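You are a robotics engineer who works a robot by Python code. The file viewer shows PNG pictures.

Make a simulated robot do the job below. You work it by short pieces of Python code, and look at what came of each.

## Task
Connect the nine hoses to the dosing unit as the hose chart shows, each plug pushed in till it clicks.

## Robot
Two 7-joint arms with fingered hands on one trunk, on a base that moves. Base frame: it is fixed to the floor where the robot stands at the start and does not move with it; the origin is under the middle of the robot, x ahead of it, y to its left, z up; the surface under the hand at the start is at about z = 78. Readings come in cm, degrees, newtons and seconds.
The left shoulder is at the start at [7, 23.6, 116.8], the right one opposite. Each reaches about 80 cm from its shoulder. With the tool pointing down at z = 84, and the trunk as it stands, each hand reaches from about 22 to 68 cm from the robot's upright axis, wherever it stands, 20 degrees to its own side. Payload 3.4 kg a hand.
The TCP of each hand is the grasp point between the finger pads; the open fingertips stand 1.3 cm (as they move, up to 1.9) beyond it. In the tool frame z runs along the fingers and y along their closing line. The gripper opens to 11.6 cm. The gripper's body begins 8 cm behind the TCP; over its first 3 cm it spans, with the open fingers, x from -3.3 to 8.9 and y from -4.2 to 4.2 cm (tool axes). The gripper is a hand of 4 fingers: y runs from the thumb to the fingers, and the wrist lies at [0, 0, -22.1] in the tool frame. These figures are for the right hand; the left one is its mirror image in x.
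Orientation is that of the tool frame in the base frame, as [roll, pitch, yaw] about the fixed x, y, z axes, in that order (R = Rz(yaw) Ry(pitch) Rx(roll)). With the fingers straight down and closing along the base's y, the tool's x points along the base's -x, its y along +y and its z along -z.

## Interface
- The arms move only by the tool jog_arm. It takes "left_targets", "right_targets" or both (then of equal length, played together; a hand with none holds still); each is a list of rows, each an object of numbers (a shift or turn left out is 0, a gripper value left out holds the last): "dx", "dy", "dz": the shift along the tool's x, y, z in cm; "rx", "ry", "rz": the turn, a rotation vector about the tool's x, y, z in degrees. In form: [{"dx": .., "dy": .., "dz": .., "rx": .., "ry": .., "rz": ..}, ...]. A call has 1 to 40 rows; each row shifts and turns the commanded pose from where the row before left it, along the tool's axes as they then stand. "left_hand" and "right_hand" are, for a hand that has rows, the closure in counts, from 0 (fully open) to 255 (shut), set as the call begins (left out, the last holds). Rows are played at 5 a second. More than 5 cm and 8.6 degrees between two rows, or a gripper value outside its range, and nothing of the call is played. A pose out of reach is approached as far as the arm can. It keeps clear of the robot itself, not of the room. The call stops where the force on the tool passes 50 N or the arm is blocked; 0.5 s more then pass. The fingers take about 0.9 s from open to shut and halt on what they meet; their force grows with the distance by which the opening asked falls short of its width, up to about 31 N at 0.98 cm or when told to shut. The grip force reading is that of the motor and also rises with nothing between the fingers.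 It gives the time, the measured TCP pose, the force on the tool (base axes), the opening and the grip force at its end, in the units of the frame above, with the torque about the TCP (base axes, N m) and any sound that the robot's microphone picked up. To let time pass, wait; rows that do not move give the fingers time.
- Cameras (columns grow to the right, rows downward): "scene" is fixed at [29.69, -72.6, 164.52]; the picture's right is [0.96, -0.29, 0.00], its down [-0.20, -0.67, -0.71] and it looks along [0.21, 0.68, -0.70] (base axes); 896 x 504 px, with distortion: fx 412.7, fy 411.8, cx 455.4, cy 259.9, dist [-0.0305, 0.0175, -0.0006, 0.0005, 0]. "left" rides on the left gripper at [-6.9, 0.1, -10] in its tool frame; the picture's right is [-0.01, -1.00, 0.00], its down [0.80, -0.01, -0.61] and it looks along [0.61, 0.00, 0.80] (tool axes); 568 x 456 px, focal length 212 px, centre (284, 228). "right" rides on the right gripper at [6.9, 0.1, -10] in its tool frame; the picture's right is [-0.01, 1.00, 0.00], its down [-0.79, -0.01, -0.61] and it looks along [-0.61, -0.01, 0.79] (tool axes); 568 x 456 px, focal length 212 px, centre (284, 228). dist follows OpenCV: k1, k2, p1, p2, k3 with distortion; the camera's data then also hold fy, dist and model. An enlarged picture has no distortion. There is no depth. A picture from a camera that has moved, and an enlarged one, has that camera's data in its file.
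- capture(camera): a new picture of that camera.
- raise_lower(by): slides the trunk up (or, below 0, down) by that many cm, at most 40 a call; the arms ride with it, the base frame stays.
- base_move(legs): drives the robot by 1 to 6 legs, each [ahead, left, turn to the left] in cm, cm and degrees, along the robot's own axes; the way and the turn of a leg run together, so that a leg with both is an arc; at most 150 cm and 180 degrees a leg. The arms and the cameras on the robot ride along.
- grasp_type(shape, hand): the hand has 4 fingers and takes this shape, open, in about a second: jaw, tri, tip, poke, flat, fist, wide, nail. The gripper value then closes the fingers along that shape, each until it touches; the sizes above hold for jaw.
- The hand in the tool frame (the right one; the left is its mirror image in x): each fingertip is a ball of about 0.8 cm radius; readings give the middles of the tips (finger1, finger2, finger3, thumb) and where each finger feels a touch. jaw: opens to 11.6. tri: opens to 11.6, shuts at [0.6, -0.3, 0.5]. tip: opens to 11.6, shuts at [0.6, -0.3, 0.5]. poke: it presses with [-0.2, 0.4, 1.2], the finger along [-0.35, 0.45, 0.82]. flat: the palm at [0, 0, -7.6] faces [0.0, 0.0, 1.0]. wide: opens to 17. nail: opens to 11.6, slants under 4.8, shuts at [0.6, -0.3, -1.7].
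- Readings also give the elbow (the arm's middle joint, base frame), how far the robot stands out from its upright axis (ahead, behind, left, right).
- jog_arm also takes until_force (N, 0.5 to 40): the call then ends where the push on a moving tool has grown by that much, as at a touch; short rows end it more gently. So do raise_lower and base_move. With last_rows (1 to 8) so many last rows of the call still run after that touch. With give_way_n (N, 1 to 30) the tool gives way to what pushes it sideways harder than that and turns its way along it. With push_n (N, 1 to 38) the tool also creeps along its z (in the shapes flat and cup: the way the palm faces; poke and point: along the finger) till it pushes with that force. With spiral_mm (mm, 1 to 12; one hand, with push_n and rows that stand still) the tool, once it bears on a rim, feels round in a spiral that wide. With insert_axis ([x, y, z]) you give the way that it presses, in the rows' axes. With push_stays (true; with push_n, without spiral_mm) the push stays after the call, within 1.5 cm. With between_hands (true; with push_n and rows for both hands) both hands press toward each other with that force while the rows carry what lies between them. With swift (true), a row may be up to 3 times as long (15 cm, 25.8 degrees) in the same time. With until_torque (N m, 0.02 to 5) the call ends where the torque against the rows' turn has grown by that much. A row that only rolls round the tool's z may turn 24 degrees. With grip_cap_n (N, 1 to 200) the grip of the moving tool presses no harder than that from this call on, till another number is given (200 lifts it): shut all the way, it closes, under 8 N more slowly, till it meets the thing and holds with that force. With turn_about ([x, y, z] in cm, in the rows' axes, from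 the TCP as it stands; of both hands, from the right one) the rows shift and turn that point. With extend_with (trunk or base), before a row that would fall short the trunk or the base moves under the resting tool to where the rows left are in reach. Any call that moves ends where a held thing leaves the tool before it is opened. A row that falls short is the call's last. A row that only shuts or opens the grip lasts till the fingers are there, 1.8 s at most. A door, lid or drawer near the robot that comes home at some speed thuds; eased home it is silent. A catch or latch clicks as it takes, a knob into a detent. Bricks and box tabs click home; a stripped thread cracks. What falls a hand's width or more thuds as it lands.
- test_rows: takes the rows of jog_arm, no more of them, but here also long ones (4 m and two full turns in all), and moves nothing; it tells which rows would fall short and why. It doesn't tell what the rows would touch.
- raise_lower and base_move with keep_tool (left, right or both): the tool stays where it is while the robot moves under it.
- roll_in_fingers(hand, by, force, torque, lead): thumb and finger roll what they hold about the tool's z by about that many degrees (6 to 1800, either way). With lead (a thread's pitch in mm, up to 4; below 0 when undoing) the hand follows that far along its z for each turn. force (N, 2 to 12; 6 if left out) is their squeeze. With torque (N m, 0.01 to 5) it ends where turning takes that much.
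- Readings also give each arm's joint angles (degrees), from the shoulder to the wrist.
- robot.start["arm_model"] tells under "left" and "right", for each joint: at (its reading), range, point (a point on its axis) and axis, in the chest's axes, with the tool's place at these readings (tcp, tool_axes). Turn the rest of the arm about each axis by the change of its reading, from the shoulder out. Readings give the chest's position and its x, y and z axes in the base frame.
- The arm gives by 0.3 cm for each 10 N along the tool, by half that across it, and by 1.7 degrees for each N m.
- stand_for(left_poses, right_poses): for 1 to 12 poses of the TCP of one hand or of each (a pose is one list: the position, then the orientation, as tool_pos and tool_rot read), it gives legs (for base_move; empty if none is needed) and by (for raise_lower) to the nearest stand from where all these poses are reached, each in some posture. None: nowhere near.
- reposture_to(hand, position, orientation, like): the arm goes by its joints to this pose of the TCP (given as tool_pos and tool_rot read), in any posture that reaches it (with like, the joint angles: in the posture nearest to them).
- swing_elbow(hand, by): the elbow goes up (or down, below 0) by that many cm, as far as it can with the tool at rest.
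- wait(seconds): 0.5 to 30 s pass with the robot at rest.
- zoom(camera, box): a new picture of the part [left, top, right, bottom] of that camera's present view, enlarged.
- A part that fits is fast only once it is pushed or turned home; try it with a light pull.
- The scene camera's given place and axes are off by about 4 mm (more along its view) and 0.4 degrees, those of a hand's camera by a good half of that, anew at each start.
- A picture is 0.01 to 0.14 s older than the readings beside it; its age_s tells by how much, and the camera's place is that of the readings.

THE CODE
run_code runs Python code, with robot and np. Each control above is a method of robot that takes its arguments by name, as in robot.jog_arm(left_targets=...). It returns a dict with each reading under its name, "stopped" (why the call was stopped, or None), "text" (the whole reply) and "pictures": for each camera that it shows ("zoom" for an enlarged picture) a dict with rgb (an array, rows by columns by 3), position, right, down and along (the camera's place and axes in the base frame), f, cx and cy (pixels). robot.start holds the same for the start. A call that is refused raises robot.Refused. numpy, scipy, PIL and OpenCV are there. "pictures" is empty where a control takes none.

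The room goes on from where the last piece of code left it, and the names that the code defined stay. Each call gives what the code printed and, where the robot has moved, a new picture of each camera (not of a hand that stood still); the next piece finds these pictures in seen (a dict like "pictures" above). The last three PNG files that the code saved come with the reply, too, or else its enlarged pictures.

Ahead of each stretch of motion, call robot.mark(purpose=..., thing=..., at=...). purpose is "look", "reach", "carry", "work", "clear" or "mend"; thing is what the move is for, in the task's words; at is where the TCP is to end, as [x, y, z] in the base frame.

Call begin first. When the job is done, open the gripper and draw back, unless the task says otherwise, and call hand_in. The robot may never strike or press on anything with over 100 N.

Request:
begin()

```text
The code runs in /workdir/runs/start0.
time_s: 0.0
left_tool_pos: [36.77, 30.13, 111.11]
left_tool_rot: [-179.9, 0.0, 180.0]
left_wrist_force: [-1.0, -0.3, -0.2]
left_moment: [-0.03, 0.0, -0.02]
left_width: 11.58
left_finger_force: 0.2
left_shape: jaw
left_fingertips: [[-1.9, 6.62, 0.45], [1.89, 6.59, 0.54], [1.97, -6.6, 0.51], [-1.81, -6.66, 0.49]]
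left_joint angles: [-5.1, 120.7, 25.4, 118.8, -54.3, 90.3, -52.7]
left_elbow: [10.92, 46.52, 131.52]
right_tool_pos: [47.3, -6.57, 124.08]
right_tool_rot: [-179.9, -0.1, -179.9]
right_wrist_force: [-0.2, -0.9, -0.7]
right_moment: [0.02, 0.0, -0.05]
right_width: 11.56
right_finger_force: 0.0
right_shape: jaw
right_fingertips: [[1.91, 6.63, 0.53], [-1.93, 6.64, 0.48], [-1.88, -6.64, 0.49], [1.9, -6.6, 0.54]]
right_joint angles: [127.1, 13.9, -90.9, 61.8, -60.5, 113.1, 143.7]
right_elbow: [29.04, -27.44, 133.29]
trunk travel left (down, up): [-67.5, 26.5]
robot x, y, heading: [-0.0, -0.14, 0.3]
stands out: [52.2, 26.3, 54.4, 33.8]
chest position: [0.35, 0.09, 116.7]
chest axes: [[1.0, 0.0, -0.0024], [0.0, 1.0, -0.001], [0.0024, 0.001, 1.0]]
at 0 s; pictures: scene, right, left
```

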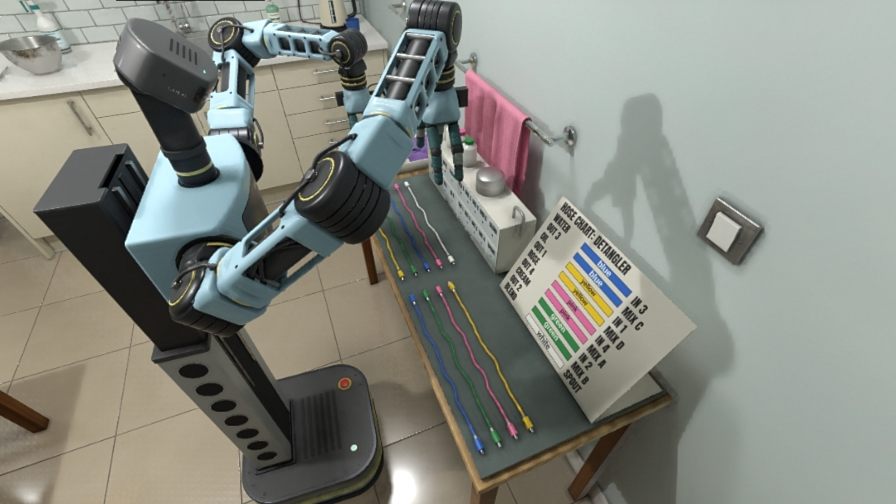

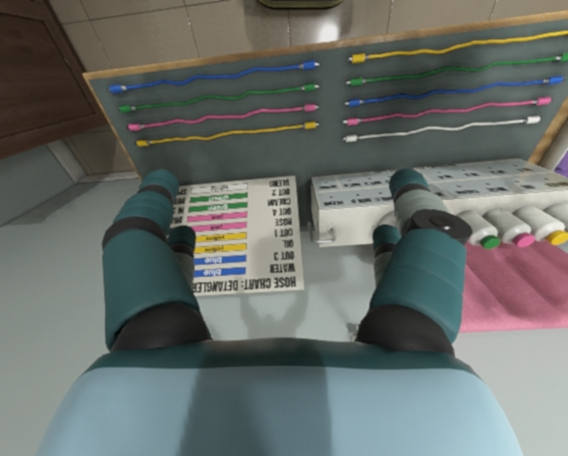

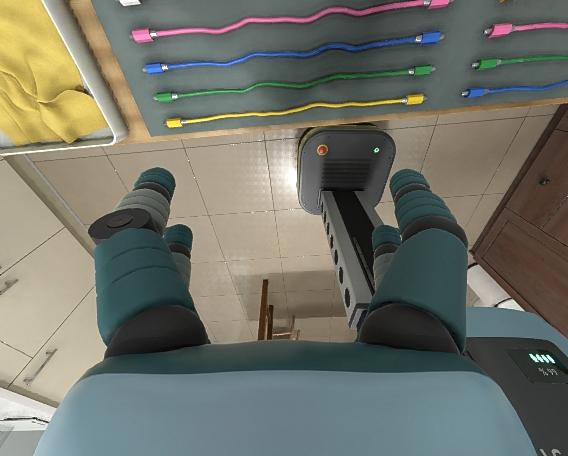

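```python
print(robot.start.keys())
for k,v in robot.start.items():
    if k not in('pictures','text'): print(k,v)
for c,p in robot.start['pictures'].items():
    print(c,{k:v for k,v in p.items() if k!='rgb'})
z1=robot.zoom(camera='scene',box=[490,180,710,430])
z2=robot.zoom(camera='scene',box=[410,120,550,290])
z3=robot.zoom(camera='right',box=[300,140,568,260])
```

```text
dict_keys(['stopped', 'text', 'time_s', 'left_tool_pos', 'left_tool_rot', 'left_wrist_force', 'left_moment', 'left_width', 'left_finger_force', 'left_shape', 'left_fingertips', 'left_joint angles', 'left_elbow', 'right_tool_pos', 'right_tool_rot', 'right_wrist_force', 'right_moment', 'right_width', 'right_finger_force', 'right_shape', 'right_fingertips', 'right_joint angles', 'right_elbow', 'trunk travel left (down, up)', 'robot x, y, heading', 'stands out', 'chest position', 'chest axes', 'pictures', 'arm_model'])
stopped None
time_s 0.0
left_tool_pos [36.77, 30.13, 111.11]
left_tool_rot [-179.9, 0.0, 180.0]
left_wrist_force [-1.0, -0.3, -0.2]
left_moment [-0.03, 0.0, -0.02]
left_width 11.58
left_finger_force 0.2
left_shape jaw
left_fingertips [[-1.9, 6.62, 0.45], [1.89, 6.59, 0.54], [1.97, -6.6, 0.51], [-1.81, -6.66, 0.49]]
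left_joint angles [-5.1, 120.7, 25.4, 118.8, -54.3, 90.3, -52.7]
left_elbow [10.92, 46.52, 131.52]
right_tool_pos [47.3, -6.57, 124.08]
right_tool_rot [-179.9, -0.1, -179.9]
right_wrist_force [-0.2, -0.9, -0.7]
right_moment [0.02, 0.0, -0.05]
right_width 11.56
right_finger_force 0.0
right_shape jaw
right_fingertips [[1.91, 6.63, 0.53], [-1.93, 6.64, 0.48], [-1.88, -6.64, 0.49], [1.9, -6.6, 0.54]]
right_joint angles [127.1, 13.9, -90.9, 61.8, -60.5, 113.1, 143.7]
right_elbow [29.04, -27.44, 133.29]
trunk travel left (down, up) [-67.5, 26.5]
robot x, y, heading [-0.0, -0.14, 0.3]
stands out [52.2, 26.3, 54.4, 33.8]
chest position [0.35, 0.09, 116.7]
chest axes [[1.0, 0.0, -0.0024], [0.0, 1.0, -0.001], [0.0024, 0.001, 1.0]]
arm_model {'left': {'at': [-5.11, 120.72, 25.37, 118.79, -54.33, 90.27, -52.72], 'range': [[-66.0, 170.0], [-23.0, 147.0], [-147.0, 147.0], [2.0, 144.0], [-164.0, 164.0], [-115.0, 115.0], [-172.0, 172.0]], 'point': [[6.72, 16.8, 0.04], [6.72, 23.49, 0.05], [7.09, 30.54, 4.23], [10.61, 46.36, 14.82], [19.73, 42.34, 16.57], [36.15, 29.83, 16.71], [36.17, 29.84, 11.21]], 'axis': [[0.0, -1.0, -0.001], [0.9962, 0.0001, -0.0868], [-0.0443, -0.8592, -0.5098], [0.3594, 0.4624, -0.8106], [-0.7956, 0.6058, -0.0072], [0.6058, 0.7956, 0.0031], [-0.0038, -0.001, 1.0]], 'slides': [False, False, False, False, False, False, False], 'tcp': [36.24, 29.86, -5.43], 'tool_axes': [[-1.0, 0.0002, -0.0038], [0.0002, 1.0, 0.001], [0.0038, 0.001, -1.0]]}, 'right': {'at': [127.07, 13.89, -90.91, 61.78, -60.51, 113.09, 143.72], 'range': [[-66.0, 170.0], [-23.0, 147.0], [-147.0, 147.0], [2.0, 144.0], [-164.0, 164.0], [-115.0, 115.0], [-172.0, 172.0]], 'point': [[6.72, -17.03, 0.01], [6.72, -23.72, 0.0], [13.07, -25.7, 4.82], [28.45, -27.52, 16.43], [35.4, -22.25, 21.57], [46.59, -6.94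, 29.72], [46.61, -6.94, 24.22]], 'axis': [[0.0, -1.0, -0.001], [0.6047, 0.0008, -0.7965], [0.7732, -0.2406, 0.5868], [-0.6016, 0.0146, 0.7987], [0.5425, 0.7414, 0.3951], [-0.8065, 0.5912, -0.0019], [0.0034, 0.0014, -1.0]], 'slides': [False, False, False, False, False, False, False], 'tcp': [46.67, -6.91, 7.58], 'tool_axes': [[-1.0, -0.0006, -0.0034], [-0.0006, 1.0, 0.0014], [0.0034, 0.0014, -1.0]]}}
scene {'position': array([ 29.69, -72.6 , 164.52]), 'right': array([ 0.9567, -0.2909,  0.    ]), 'down': array([-0.2046, -0.6729, -0.7108]), 'along': array([ 0.2068,  0.6801, -0.7034]), 'f': 412.7, 'cx': 455.4, 'cy': 259.9, 'fy': 411.8, 'dist': array([-0.0305,  0.0175, -0.0006,  0.0005,  0.    ]), 'model': 'radial', 'age_s': 0.064}
right {'position': array([ 40.28,  -6.47, 134.28]), 'right': array([ 0.0092,  1.    , -0.0013]), 'down': array([ 0.7966, -0.0066,  0.6046]), 'along': array([ 0.6045, -0.0066, -0.7966]), 'f': 212.2, 'cx': 284.0, 'cy': 228.0, 'age_s': 0.029}
left {'position': array([ 43.69,  30.24, 121.05]), 'right': array([ 9.7e-03, -1.0e+00,  7.0e-04]), 'down': array([-0.7954, -0.0073,  0.606 ]), 'along': array([-0.606 , -0.0064, -0.7954]), 'f': 212.2, 'cx': 284.0, 'cy': 228.0, 'age_s': 0.049}
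at 0 s; pictures: 002_zoom.png, 003_zoom.png, 004_zoom.png
```

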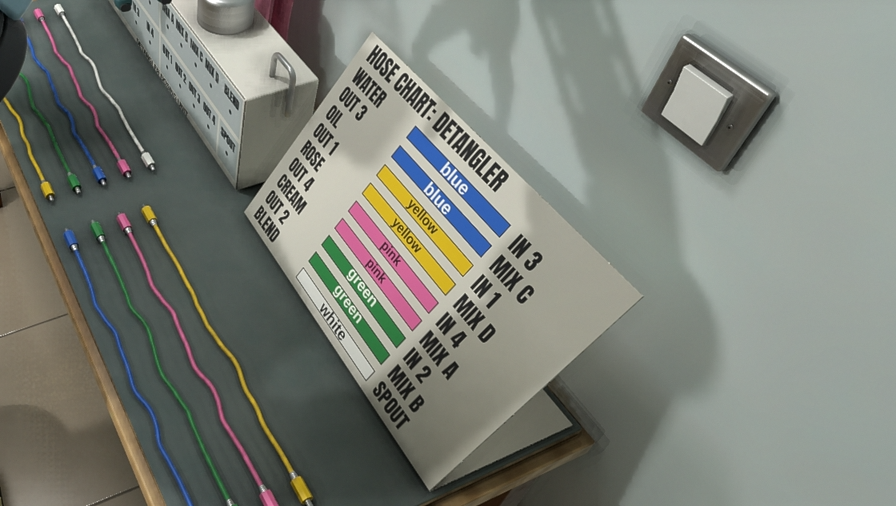

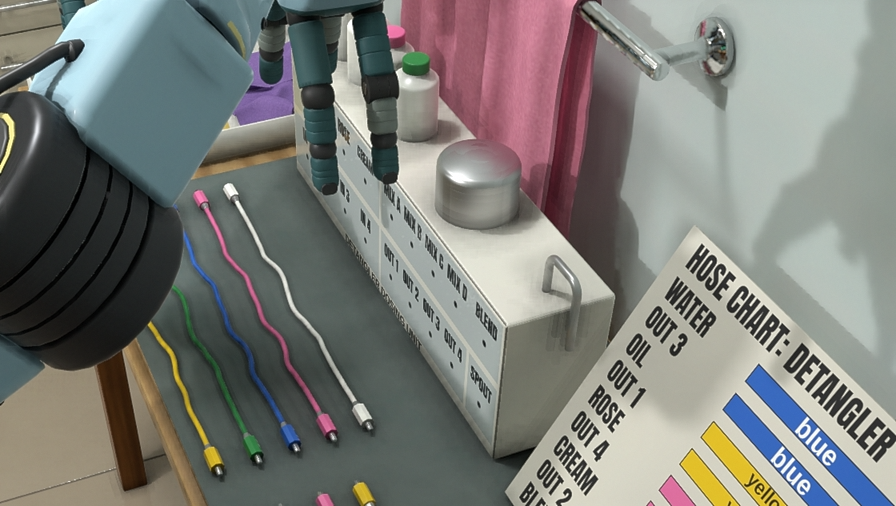

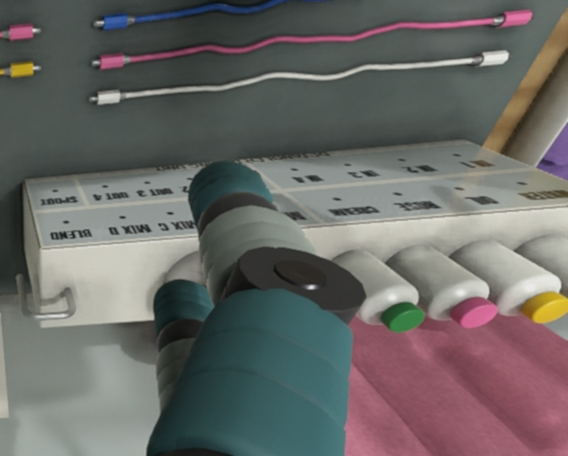

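```python
z1=robot.zoom(camera='scene',box=[500,195,650,400])
z2=robot.zoom(camera='scene',box=[385,240,475,310])
z3=robot.zoom(camera='scene',box=[430,150,520,280])
print(z1['pictures']['zoom'].keys(), z1['pictures']['zoom']['rgb'].shape)
print({k:v for k,v in z1['pictures']['zoom'].items() if k!='rgb'})
```

```text
dict_keys(['position', 'right', 'down', 'along', 'f', 'cx', 'cy', 'age_s', 'rgb']) (506, 896, 3)
{'position': array([ 29.69, -72.6 , 164.52]), 'right': array([ 0.9567, -0.2909,  0.    ]), 'down': array([-0.2046, -0.6729, -0.7108]), 'along': array([ 0.2068,  0.6801, -0.7034]), 'f': 1008.0, 'cx': 153.9, 'cy': 159.6, 'age_s': 0.064}
at 0 s; pictures: 005_zoom.png, 006_zoom.png, 007_zoom.png
```

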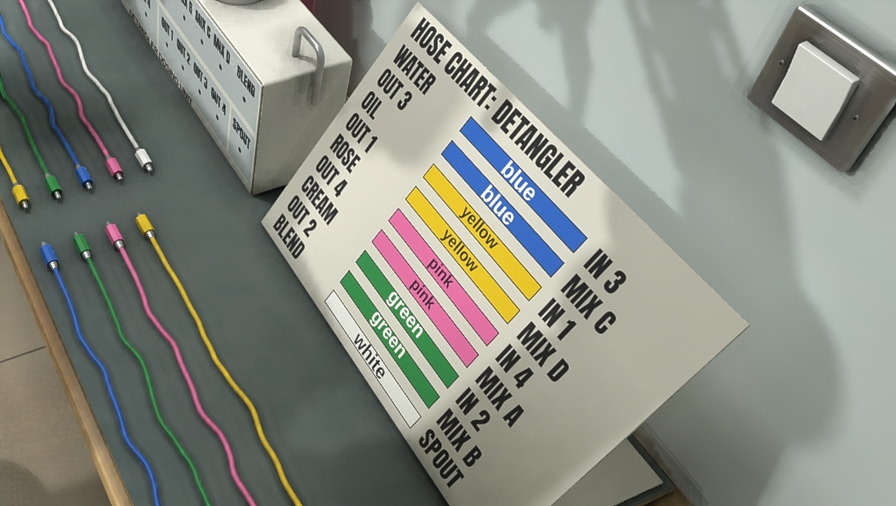

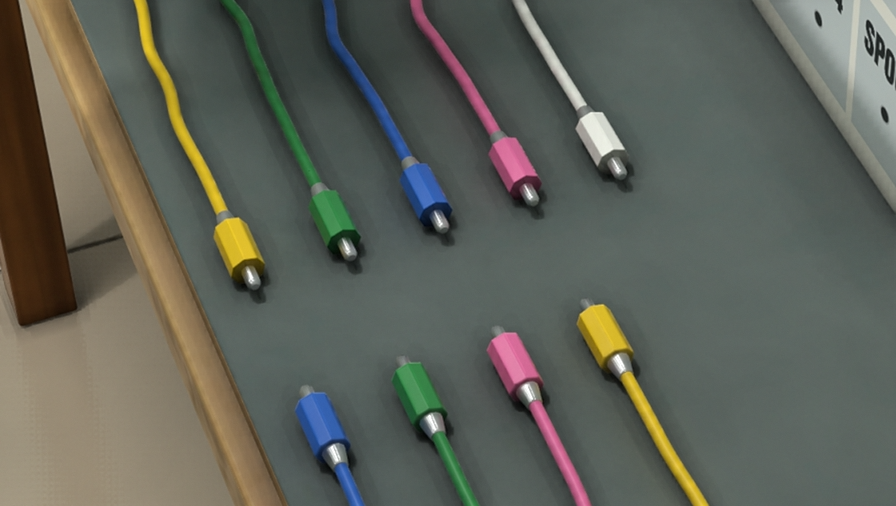

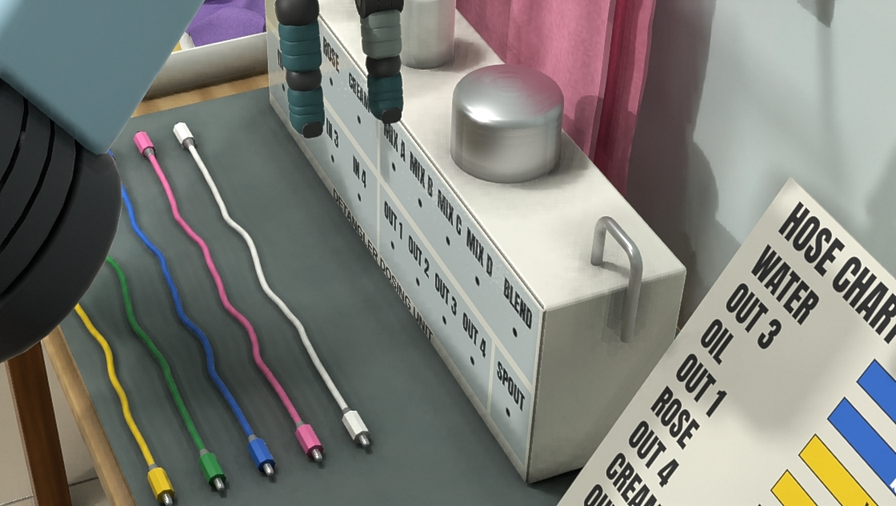

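```python
z1=robot.zoom(camera='left',box=[110,0,230,140])
z2=robot.zoom(camera='left',box=[390,0,520,115])
z3=robot.zoom(camera='right',box=[280,40,400,150])
```

```text
at 0 s; pictures: 008_zoom.png, 009_zoom.png, 010_zoom.png
```

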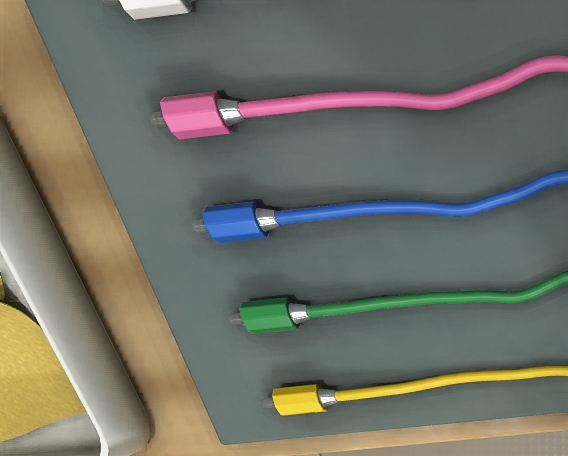

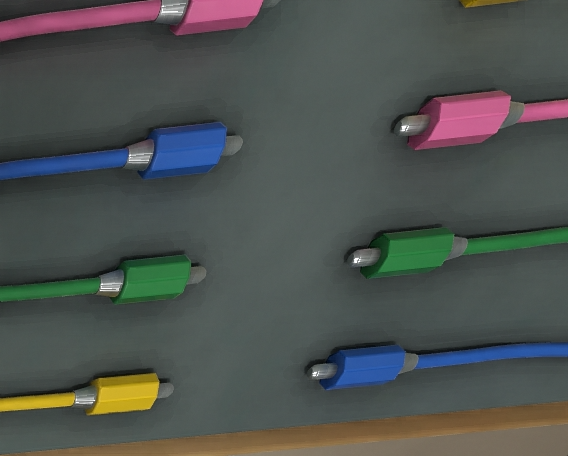

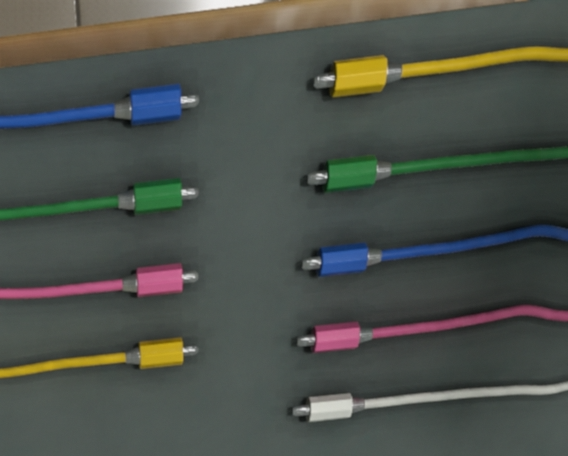

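```python
import numpy as np, cv2, pickle
from PIL import Image, ImageDraw
from scipy.spatial.transform import Rotation as Rot
np.set_printoptions(precision=2, suppress=True, linewidth=160)
def ray(p,u,v):
    x=(u-p['cx'])/p['f']; y=(v-p['cy'])/p.get('fy',p['f'])
    if 'dist' in p:
        K=np.array([[p['f'],0,p['cx']],[0,p['fy'],p['cy']],[0,0,1]])
        x,y=cv2.undistortPoints(np.array([[[u,v]]],float),K,np.array(p['dist']))[0,0]
    d=x*np.array(p['right'])+y*np.array(p['down'])+np.array(p['along'])
    return np.array(p['position'],float), d/np.linalg.norm(d)
def proj(p,X):
    d=np.array(X,float)-p['position']
    x,y,z=d@p['right'],d@p['down'],d@p['along']
    x/=z;y/=z
    if 'dist' in p:
        k1,k2,p1,p2,k3=p['dist']; r2=x*x+y*y
        s=1+k1*r2+k2*r2*r2
        x,y=x*s+2*p1*x*y+p2*(r2+2*x*x), y*s+p1*(r2+2*y*y)+2*p2*x*y
    return np.array([p['cx']+p['f']*x,p['cy']+p.get('fy',p['f'])*y])
def onz(p,u,v,z):
    o,d=ray(p,u,v); return o+d*(z-o[2])/d[2]
def onplane(p,u,v,P0,n):
    o,d=ray(p,u,v); return o+d*((np.array(P0)-o)@n)/(d@n)
def tri(rays):
    A=np.zeros((3,3));b=np.zeros(3)
    for o,d in rays:
        M=np.eye(3)-np.outer(d,d);A+=M;b+=M@o
    X=np.linalg.solve(A,b)
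    return X,[float(np.linalg.norm(np.cross(X-o,d))) for o,d in rays]
def Z(cam,box):
    return robot.zoom(camera=cam,box=[int(round(b)) for b in box])['pictures']['zoom']
def save(p,name):
    Image.fromarray(p['rgb'] if isinstance(p,dict) else p).save(name)
zs=Z('scene',[385,240,475,310]); zl=Z('left',[390,0,520,115]); zr=Z('right',[280,40,400,150])
# pin tips
pts={'Lyel':((253,285),(171,390),(316,81)),'Lgrn':((351,256),(205,273),(309,180)),'Lblu':((443,228),(241,144),(304,264)),
'Rblu':((304,387),(311,372),(198,101)),'Rgrn':((402,358),(349,259),(197,193)),'Rpnk':((497,328),(396,127),(197,277))}
for k,(a,b,c) in pts.items():
    print(k,tri([ray(zs,*a),ray(zl,*b),ray(zr,*c)]), tri([ray(zl,*b),ray(zr,*c)]))
```

```text
Lyel (array([39.07,  6.32, 79.51]), [0.7035763531024689, 0.5765631653699952, 0.13355568135580143]) (array([39.43,  6.3 , 79.61]), [0.2231014435692925, 0.2231014435692886])
Lgrn (array([43.05,  6.67, 79.6 ]), [0.7048944841413698, 0.557929136802763, 0.14701590289826608]) (array([43.4 ,  6.63, 79.64]), [0.20523040453467278, 0.20523040453466831])
Lblu (array([46.83,  7.04, 79.68]), [0.6735312196473568, 0.553158167049789, 0.12712313908616082]) (array([47.17,  7.  , 79.66]), [0.21712470576642412, 0.21712470576641973])
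Rblu (array([39.8 ,  0.68, 79.48]), [0.6616307719464398, 0.5411212823369518, 0.12066484769746331]) (array([40.13,  0.65, 79.51]), [0.20987469792966873, 0.20987469792966457])
Rgrn (array([43.61,  1.05, 79.42]), [0.5963060802646337, 0.4864287868602889, 0.12984879479317477]) (array([43.91,  0.97, 79.32]), [0.1894328403737523, 0.18943284037375976])
Rpnk (array([47.43,  1.43, 79.48]), [0.5854200755539434, 0.47812652140520534, 0.1585237498601712]) (array([47.75,  1.33, 79.3 ]), [0.1865221571994665, 0.18652215719948442])
at 0 s; pictures: 011_zoom.png, 012_zoom.png, 013_zoom.png
```

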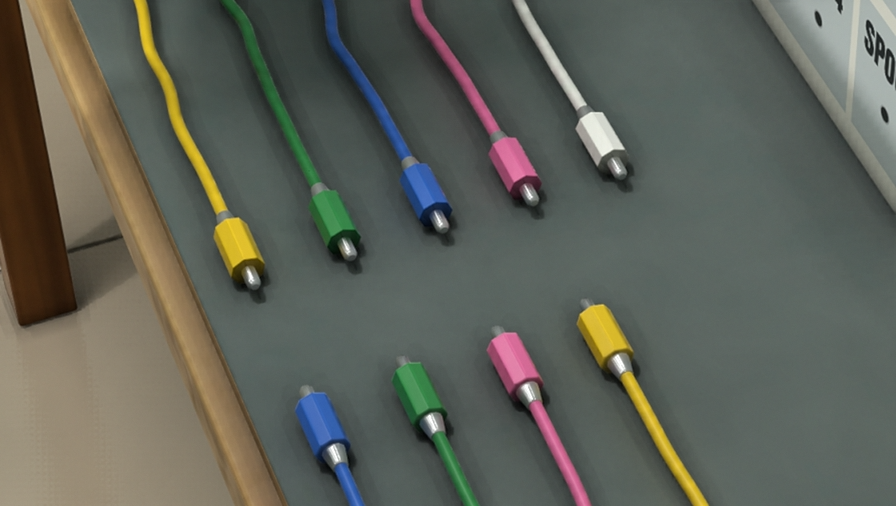

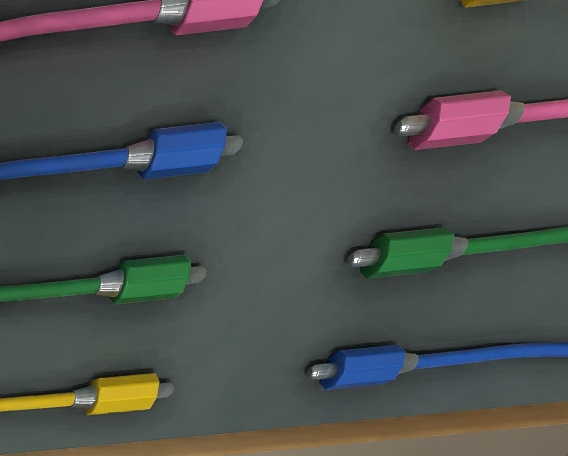

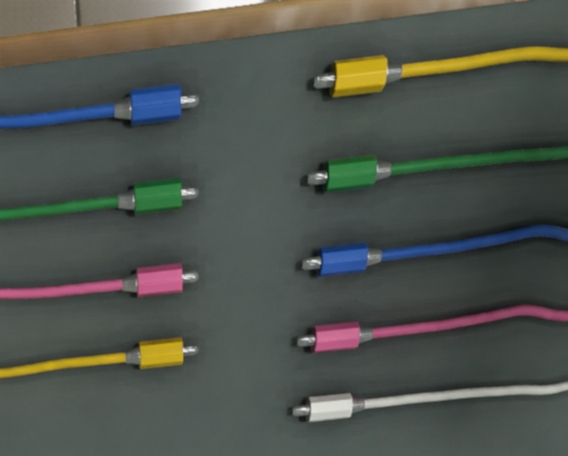

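```python
zs2=Z('scene',[455,185,515,275]); zr2=Z('right',[305,170,400,215]); zr3=Z('right',[430,150,568,215])
```

```text
at 0 s; pictures: 014_zoom.png, 015_zoom.png, 016_zoom.png
```

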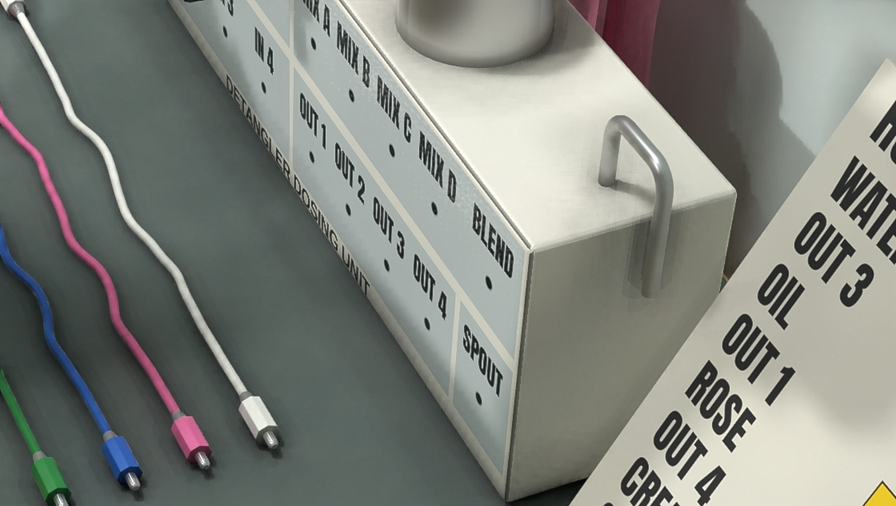

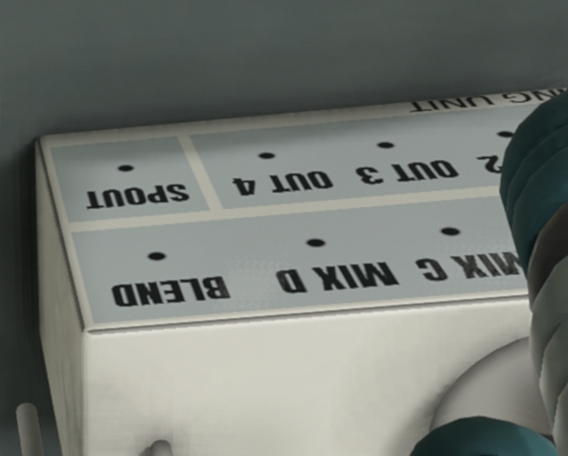

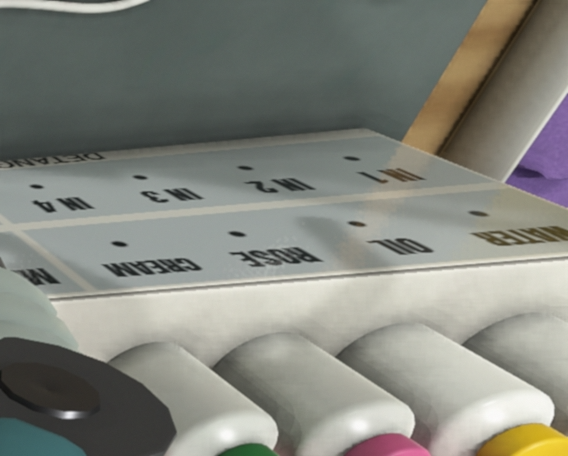

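```python
def blob(p,u,v,r=14):
    g=cv2.cvtColor(p['rgb'],cv2.COLOR_RGB2GRAY).astype(float)
    u=int(round(u));v=int(round(v))
    w=g[max(v-r,0):v+r+1,max(u-r,0):u+r+1]
    bg=np.median(w); mn=g[v-3:v+4,u-3:u+4].min()
    m=(w<(bg+mn)/2).astype(np.uint8)
    n,l,st,ce=cv2.connectedComponentsWithStats(m)
    c=np.array([u-max(u-r,0),v-max(v-r,0)])
    i=1+np.argmin(np.linalg.norm(ce[1:]-c,axis=1))
    return ce[i]+[max(u-r,0),max(v-r,0)], st[i,2:]
sp={'SPOUT':((478,398),(126,168)),'BLEND':((488,282),(157,256)),'OUT4':((427,324),(267,155)),'MIXD':((434,209),(316,242)),'OUT3':((387,265),(386,145)),'MIXC':((391,151),(451,231))}
for k,(a,b) in sp.items():
    a,sa=blob(zs2,*a);b,sb=blob(zr2,*b)
    print(k,tri([ray(zs2,*a),ray(zr2,*b)]),sa,sb)
print('IN4',tri([ray(zs2,*blob(zs2,264,87)[0]),ray(zr3,*blob(zr3,37,186)[0])]))
print('IN3',tri([ray(zs2,*blob(zs2,225,32)[0]),ray(zr3,*blob(zr3,141,177)[0])]))
print('top corner',tri([ray(zs2,531,251),ray(zr2,86,331)]))
print('bot corner',tri([ray(zs2,508,501),ray(zr2,38,138)]))
```

```text
SPOUT (array([63.48,  3.89, 84.17]), [0.3022017801308085, 0.3022017801308201]) [ 6 12 45] [15  6 68]
BLEND (array([63.44,  3.83, 91.94]), [0.2843401102855215, 0.284340110285519]) [ 6 13 52] [ 17   8 105]
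OUT4 (array([62.84,  9.72, 84.35]), [0.3434858397850887, 0.34348583978508856]) [ 5 12 42] [15  6 71]
MIXD (array([62.77,  9.61, 92.13]), [0.32673400720779894, 0.3267340072078016]) [ 5 13 45] [ 18   8 110]
OUT3 (array([62.28, 14.52, 84.53]), [0.3775355366435063, 0.3775355366435083]) [ 5 11 38] [16  6 74]
MIXC (array([62.19, 14.34, 92.36]), [0.3537037581877811, 0.35370375818776795]) [ 6 13 46] [ 19   8 109]
IN4 (array([60.35, 30.44, 85.32]), [0.49193495294235473, 0.4919349529423377])
IN3 (array([59.61, 35.78, 85.75]), [0.535205350778785, 0.5352053507787933])
top corner (array([63.98,  0.65, 96.35]), [0.2598963298469294, 0.2598963298469328])
bot corner (array([64.13,  0.69, 79.68]), [0.256573485118381, 0.25657348511838496])
at 0 s; pictures: none, as the robot has not moved
```

```python
robot.mark(purpose='reach',thing='white hose plug',at=[36.8,30.1,111.1])
r=robot.grasp_type(shape='tip',hand='left')
print(r['text'])
```

```text
time_s: 0.9
left_tool_pos: [36.77, 30.17, 111.14]
left_tool_rot: [-179.9, 0.0, 180.0]
left_wrist_force: [0.3, 0.1, 0.2]
left_moment: [0.03, 0.01, 0.01]
left_width: 11.58
left_finger_force: 0.1
left_shape: tip
left_fingertips: [[-1.9, 6.62, 0.45], [1.89, 6.59, 0.54], [1.97, -6.6, 0.51], [-1.81, -6.66, 0.49]]
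left_joint angles: [-5.1, 120.7, 25.4, 118.7, -54.3, 90.4, -52.8]
left_elbow: [10.92, 46.52, 131.52]
right_tool_pos: [47.3, -6.6, 124.04]
right_tool_rot: [-179.8, -0.1, -179.9]
right_wrist_force: [-0.2, -0.6, 0.2]
right_moment: [-0.01, 0.01, 0.0]
right_width: 11.56
right_finger_force: 0.0
right_shape: jaw
right_fingertips: [[1.91, 6.63, 0.53], [-1.93, 6.64, 0.48], [-1.88, -6.64, 0.49], [1.9, -6.6, 0.54]]
right_joint angles: [127.0, 13.9, -90.9, 61.8, -60.5, 113.1, 143.7]
right_elbow: [29.04, -27.44, 133.29]
trunk travel left (down, up): [-67.5, 26.5]
robot x, y, heading: [-0.0, -0.14, 0.3]
stands out: [52.3, 26.3, 54.4, 33.8]
chest position: [0.35, 0.09, 116.7]
chest axes: [[1.0, 0.0, -0.0024], [0.0, 1.0, -0.001], [0.0024, 0.001, 1.0]]
at 1 s; pictures: scene
```

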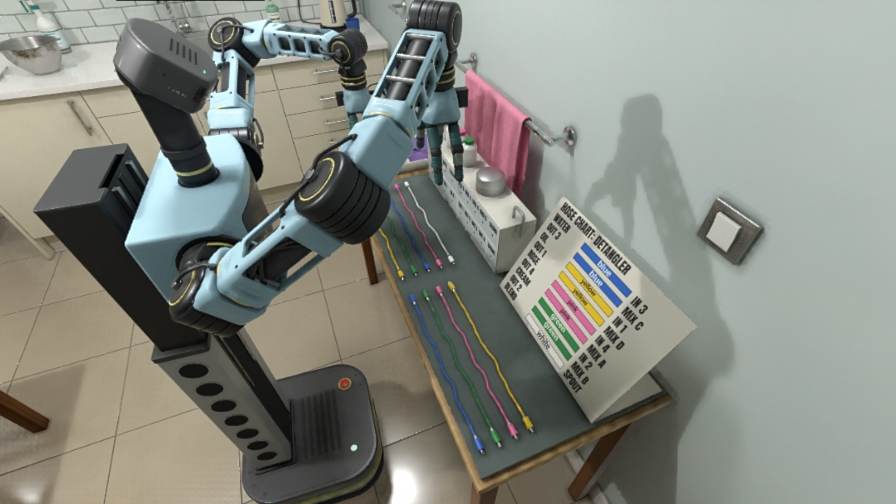

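```python
zs4=Z('scene',[460,400,560,465]); zs5=Z('scene',[415,80,480,195]); zs6=Z('scene',[320,30,400,140])
```

```text
at 1 s; pictures: 019_zoom.png, 020_zoom.png, 021_zoom.png
```

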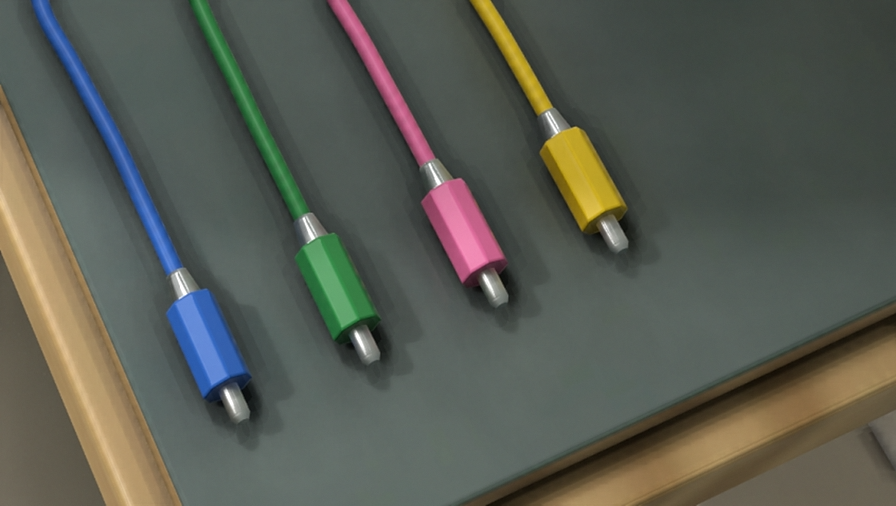

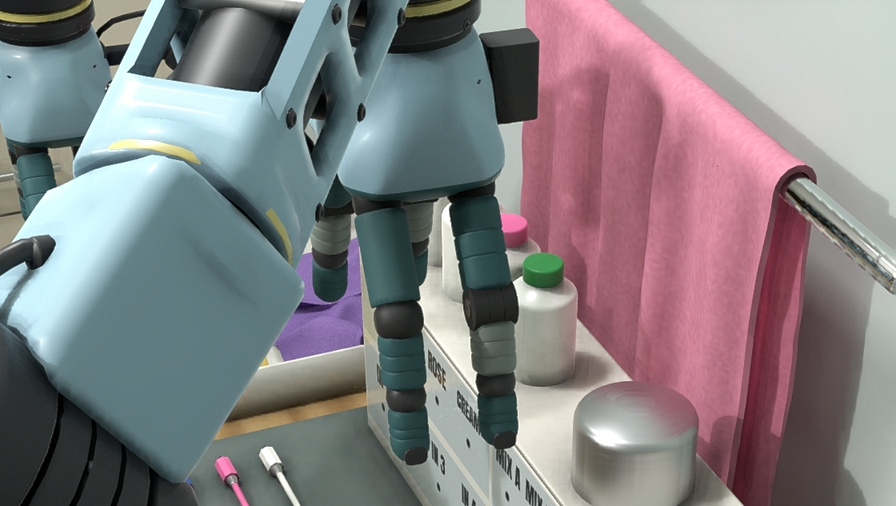

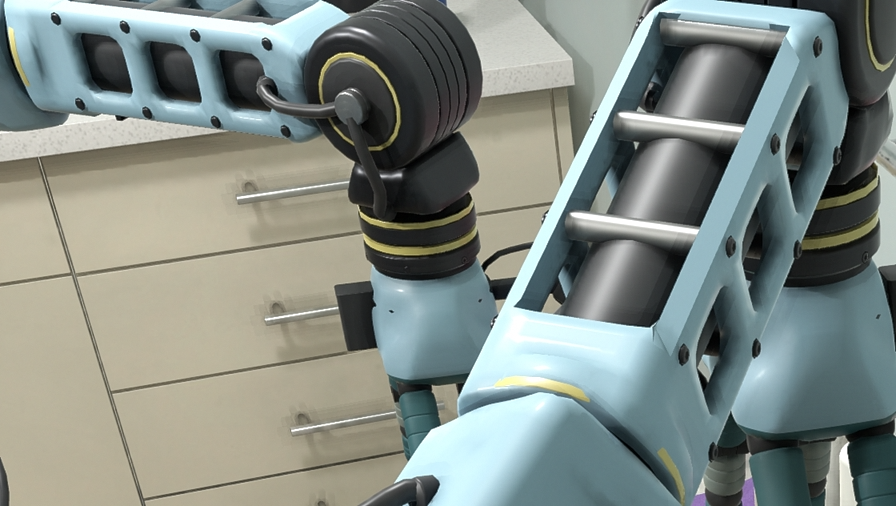

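```python
r=robot.jog_arm(left_targets=[{'dz':0}],left_hand=190)
print(r['text'])
zs6=Z('scene',[320,70,400,160])
```

```text
time_s: 3.7
left_tool_pos: [36.45, 30.01, 111.21]
left_tool_rot: [-179.9, 0.0, 180.0]
left_wrist_force: [-0.1, -0.3, 0.1]
left_mean force: [-0.08, -0.04, -0.06]
left_moment: [0.01, -0.01, 0.03]
left_width: 2.87
left_finger_force: 0.0
left_shape: tip
left_fingertips: [[-1.91, 2.17, 0.37], [1.95, 2.34, 0.41], [1.91, -2.27, 0.38], [-1.93, -2.17, 0.52]]
left_joint angles: [-4.9, 120.6, 25.4, 119.0, -54.2, 90.4, -52.5]
left_elbow: [10.92, 46.52, 131.52]
right_tool_pos: [47.3, -6.55, 124.09]
right_tool_rot: [-179.8, -0.1, -179.9]
right_wrist_force: [-0.3, 0.2, 0.6]
right_mean force: [0.13, 0.0, 0.0]
right_moment: [0.0, 0.01, -0.04]
right_width: 11.56
right_finger_force: 0.0
right_shape: jaw
right_fingertips: [[1.91, 6.63, 0.53], [-1.93, 6.64, 0.48], [-1.88, -6.64, 0.49], [1.9, -6.6, 0.54]]
right_joint angles: [127.1, 13.7, -90.9, 61.6, -60.5, 113.2, 143.7]
right_elbow: [28.83, -27.47, 133.26]
left joints allow a turn about the tool's z of: [120.0, -240.0]
trunk travel left (down, up): [-67.5, 26.5]
robot x, y, heading: [-0.0, -0.14, 0.3]
stands out: [52.3, 26.3, 54.4, 33.7]
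chest position: [0.34, 0.09, 116.7]
chest axes: [[1.0, 0.0, -0.0023], [0.0, 1.0, -0.0009], [0.0023, 0.0009, 1.0]]
at 4 s; pictures: scene, left, 023_zoom.png
```

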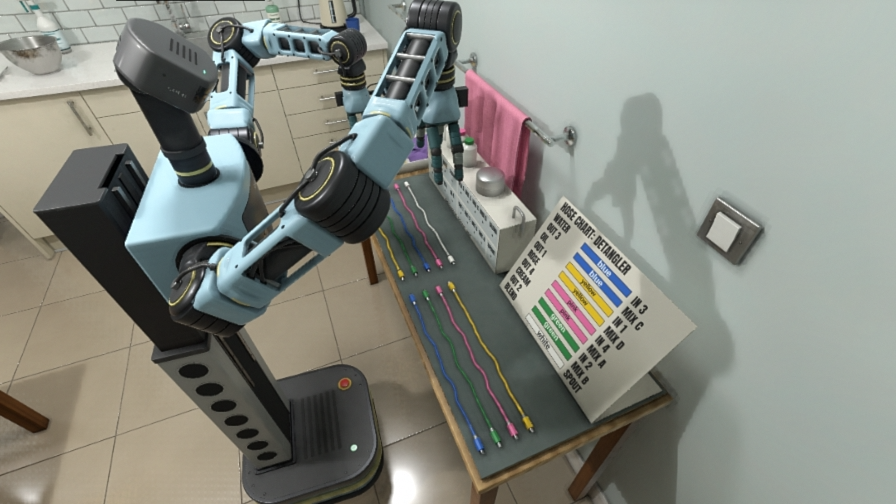

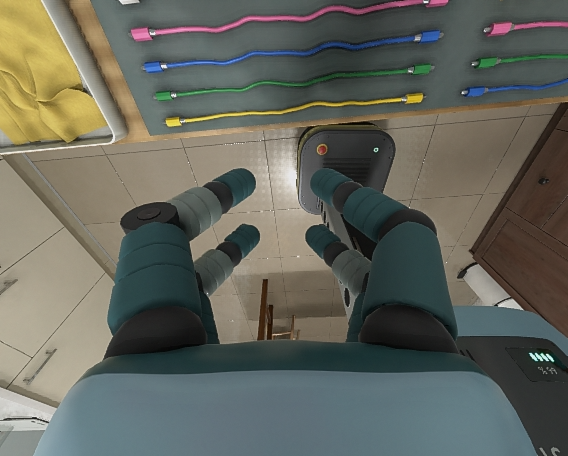

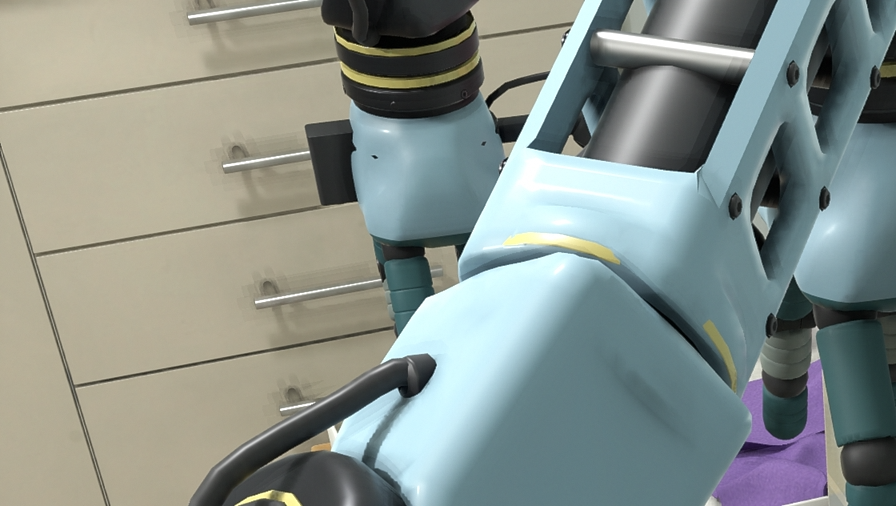

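```python
zb=Z('scene',[435,75,480,125])
zt=Z('scene',[440,125,520,200])
def Rm(rpy): return Rot.from_euler('xyz',rpy,degrees=True).as_matrix()
```

```text
at 4 s; pictures: 025_zoom.png, 026_zoom.png
```

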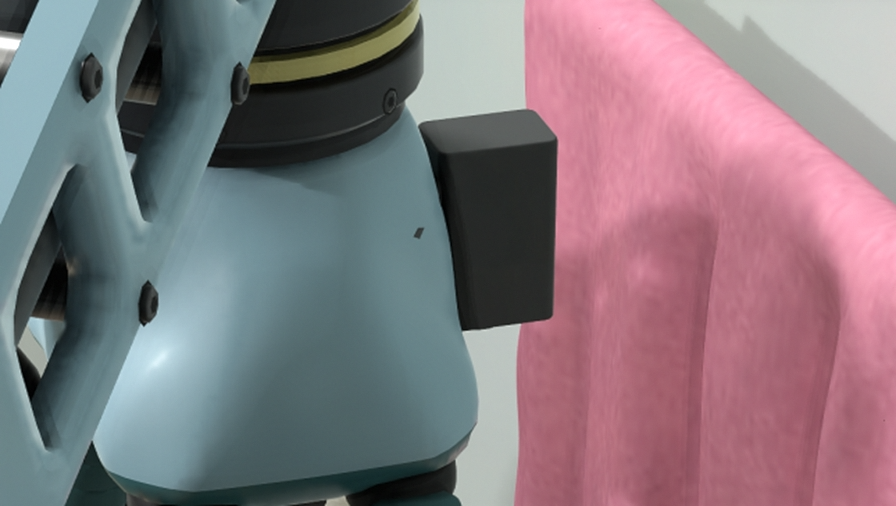

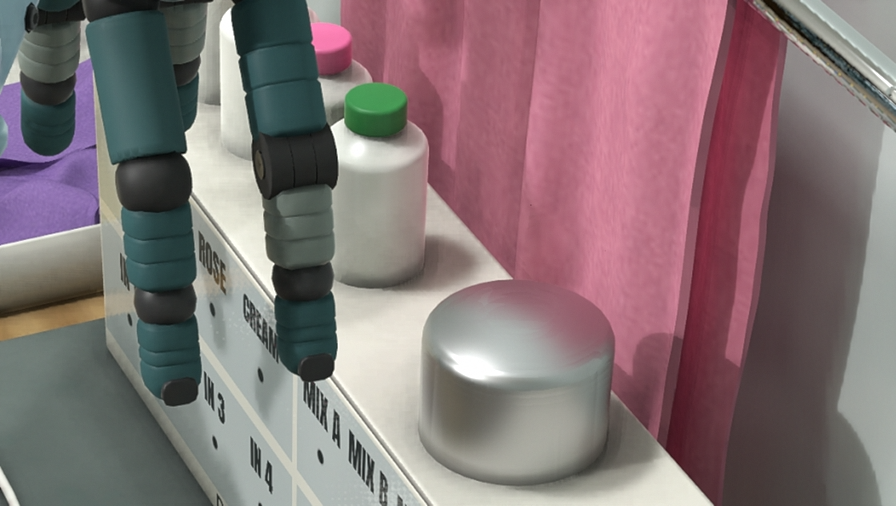

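```python
T=np.array(r['right_tool_pos'])
for h in (0.8,1.0,1.2,1.5):
    print(h,[onplane(zb,u,v,T+[0,s*h,0],np.array([0,1,0]))-T for (u,v,s) in [(556,138,-1),(553,318,-1),(535,109,1),(440,153,-1)]])
print('tips',[onplane(zt,u,v,T+[0,-6.6,0],np.array([0,1,0]))-T for u,v in [(171,378),(306,354)]])
# unit top
ztop=96.2
print('front edge',[onz(zt,u,v,ztop) for u,v in [(430,500),(195,198)]])
print('back edge',[onz(zt,u,v,ztop) for u,v in [(715,500),(430,185)]])
print('dome',[onz(zt,u,v,ztop) for u,v in [(420,425),(608,420),(520,483)]])
print('green bottle',[onz(zt,u,v,ztop) for u,v in [(333,262),(425,250),(385,287)]])
print('spout',onz(zs2,606,181,ztop))
for nm,(a,b) in {'Rblu':((204,300),(238,420)),'Rgrn':((318,243),(370,361)),'Rpnk':((443,188),(500,304)),'Ryel':((560,135),(620,249))}.items():
    print(nm,onz(zs4,*a,79.5),onz(zs4,*b,79.5))
```

```text
0.8 [array([ 4.47, -0.8 , 12.56]), array([ 4.49, -0.8 ,  9.49]), array([ 4.62,  0.8 , 12.41]), array([ 2.45, -0.8 , 12.55])]
1.0 [array([ 4.4 , -1.  , 12.65]), array([ 4.42, -1.  ,  9.58]), array([ 4.69,  1.  , 12.33]), array([ 2.39, -1.  , 12.64])]
1.2 [array([ 4.33, -1.2 , 12.73]), array([ 4.35, -1.2 ,  9.68]), array([ 4.76,  1.2 , 12.25]), array([ 2.33, -1.2 , 12.73])]
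1.5 [array([ 4.23, -1.5 , 12.86]), array([ 4.25, -1.5 ,  9.82]), array([ 4.86,  1.5 , 12.12]), array([ 2.24, -1.5 , 12.85])]
tips [array([-2.59, -6.6 , -0.65]), array([ 1.11, -6.6 , -0.63])]
front edge [array([62.56, 14.57, 96.2 ]), array([59.72, 40.47, 96.2 ])]
back edge [array([73.82, 11.15, 96.2 ]), array([70.78, 38.35, 96.2 ])]
dome [array([63.9 , 19.76, 96.2 ]), array([71.71, 17.77, 96.2 ]), array([66.53, 14.6 , 96.2 ])]
green bottle [array([64.27, 33.18, 96.2 ]), array([68.66, 32.92, 96.2 ]), array([65.89, 30.47, 96.2 ])]
spout [68.98  4.32 96.2 ]
Rblu [ 44.   -41.59  79.5 ] [ 43.83 -44.75  79.5 ]
Rgrn [ 47.44 -41.05  79.5 ] [ 47.65 -44.36  79.5 ]
Rpnk [ 51.24 -40.64  79.5 ] [ 51.51 -43.99  79.5 ]
Ryel [ 54.9 -40.2  79.5] [ 55.18 -43.57  79.5 ]
at 4 s; pictures: none, as the robot has not moved
```

```python
AM=robot.start['arm_model']
def FK(side,q,chest=(0.35,0.09,116.7),CA=np.eye(3),full=False):
    m=AM[side]; R=np.eye(3); t=np.zeros(3); pts=[];axs=[]
    for i in range(7):
        a=np.array(m['axis'][i]);a=a/np.linalg.norm(a); p=np.array(m['point'][i])
        pts.append(R@p+t); axs.append(R@a)
        Ri=Rot.from_rotvec(a*np.radians(q[i]-m['at'][i])).as_matrix()
        t=R@(p-Ri@p)+t; R=R@Ri
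    P=CA@(R@np.array(m['tcp'])+t)+chest; RR=CA@R@np.array(m['tool_axes']).T
    if full: return P,RR,[CA@p+chest for p in pts],[CA@a for a in axs]
    return P,RR
from scipy.optimize import least_squares
def IK(side,P,R,q0,chest,w=0.02):
    rg=np.array(AM[side]['range']); q0=np.clip(q0,rg[:,0]+1,rg[:,1]-1)
    def f(q):
        p,rr=FK(side,q,chest)
        return np.r_[p-P,Rot.from_matrix(rr@R.T).as_rotvec()*30,(q-q0)*w*0.05]
    s=least_squares(f,q0,bounds=(rg[:,0],rg[:,1]),max_nfev=60)
    return s.x,np.linalg.norm(s.fun[:6])
def handR(side,yaw,tilt=0):
    # yaw: direction in which the pin points; tilt: wrist leaning back
    a=np.radians(yaw);t=np.radians(tilt)
    n=np.array([np.cos(a),np.sin(a),0]);up=np.array([0,0,1.])
    z=-up*np.cos(t)+n*np.sin(t); fw=n*np.cos(t)+up*np.sin(t)
    x=fw if side=='left' else -fw
    return np.c_[x,np.cross(z,x),z]
pl=seen['left']
zl2=Z('left',[110,0,230,140])
for nm,(a,b,c) in {'Lpnk':((152,119),(166,118),(224,113)),'Lblu':((193,227),(205,225),(262,220)),'Lgrn':((230,320),(243,318),(292,314)),'Lyel':((263,403),(275,402),(322,398))}.items():
    print(nm,onz(zl2,*a,79.5))
for side in('left','right'):
    print(side,FK(side,r[side+'_joint angles'])[0],r[side+'_tool_pos'])
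```

```text
Lpnk [46.66 52.5  79.5 ]
Lblu [42.79 52.21 79.5 ]
Lgrn [38.95 51.83 79.5 ]
Lyel [35.04 51.44 79.5 ]
left [ 36.46  29.88 111.31] [36.45, 30.01, 111.21]
right [ 46.99  -6.76 124.31] [47.3, -6.55, 124.09]
at 4 s; pictures: 027_zoom.png
```

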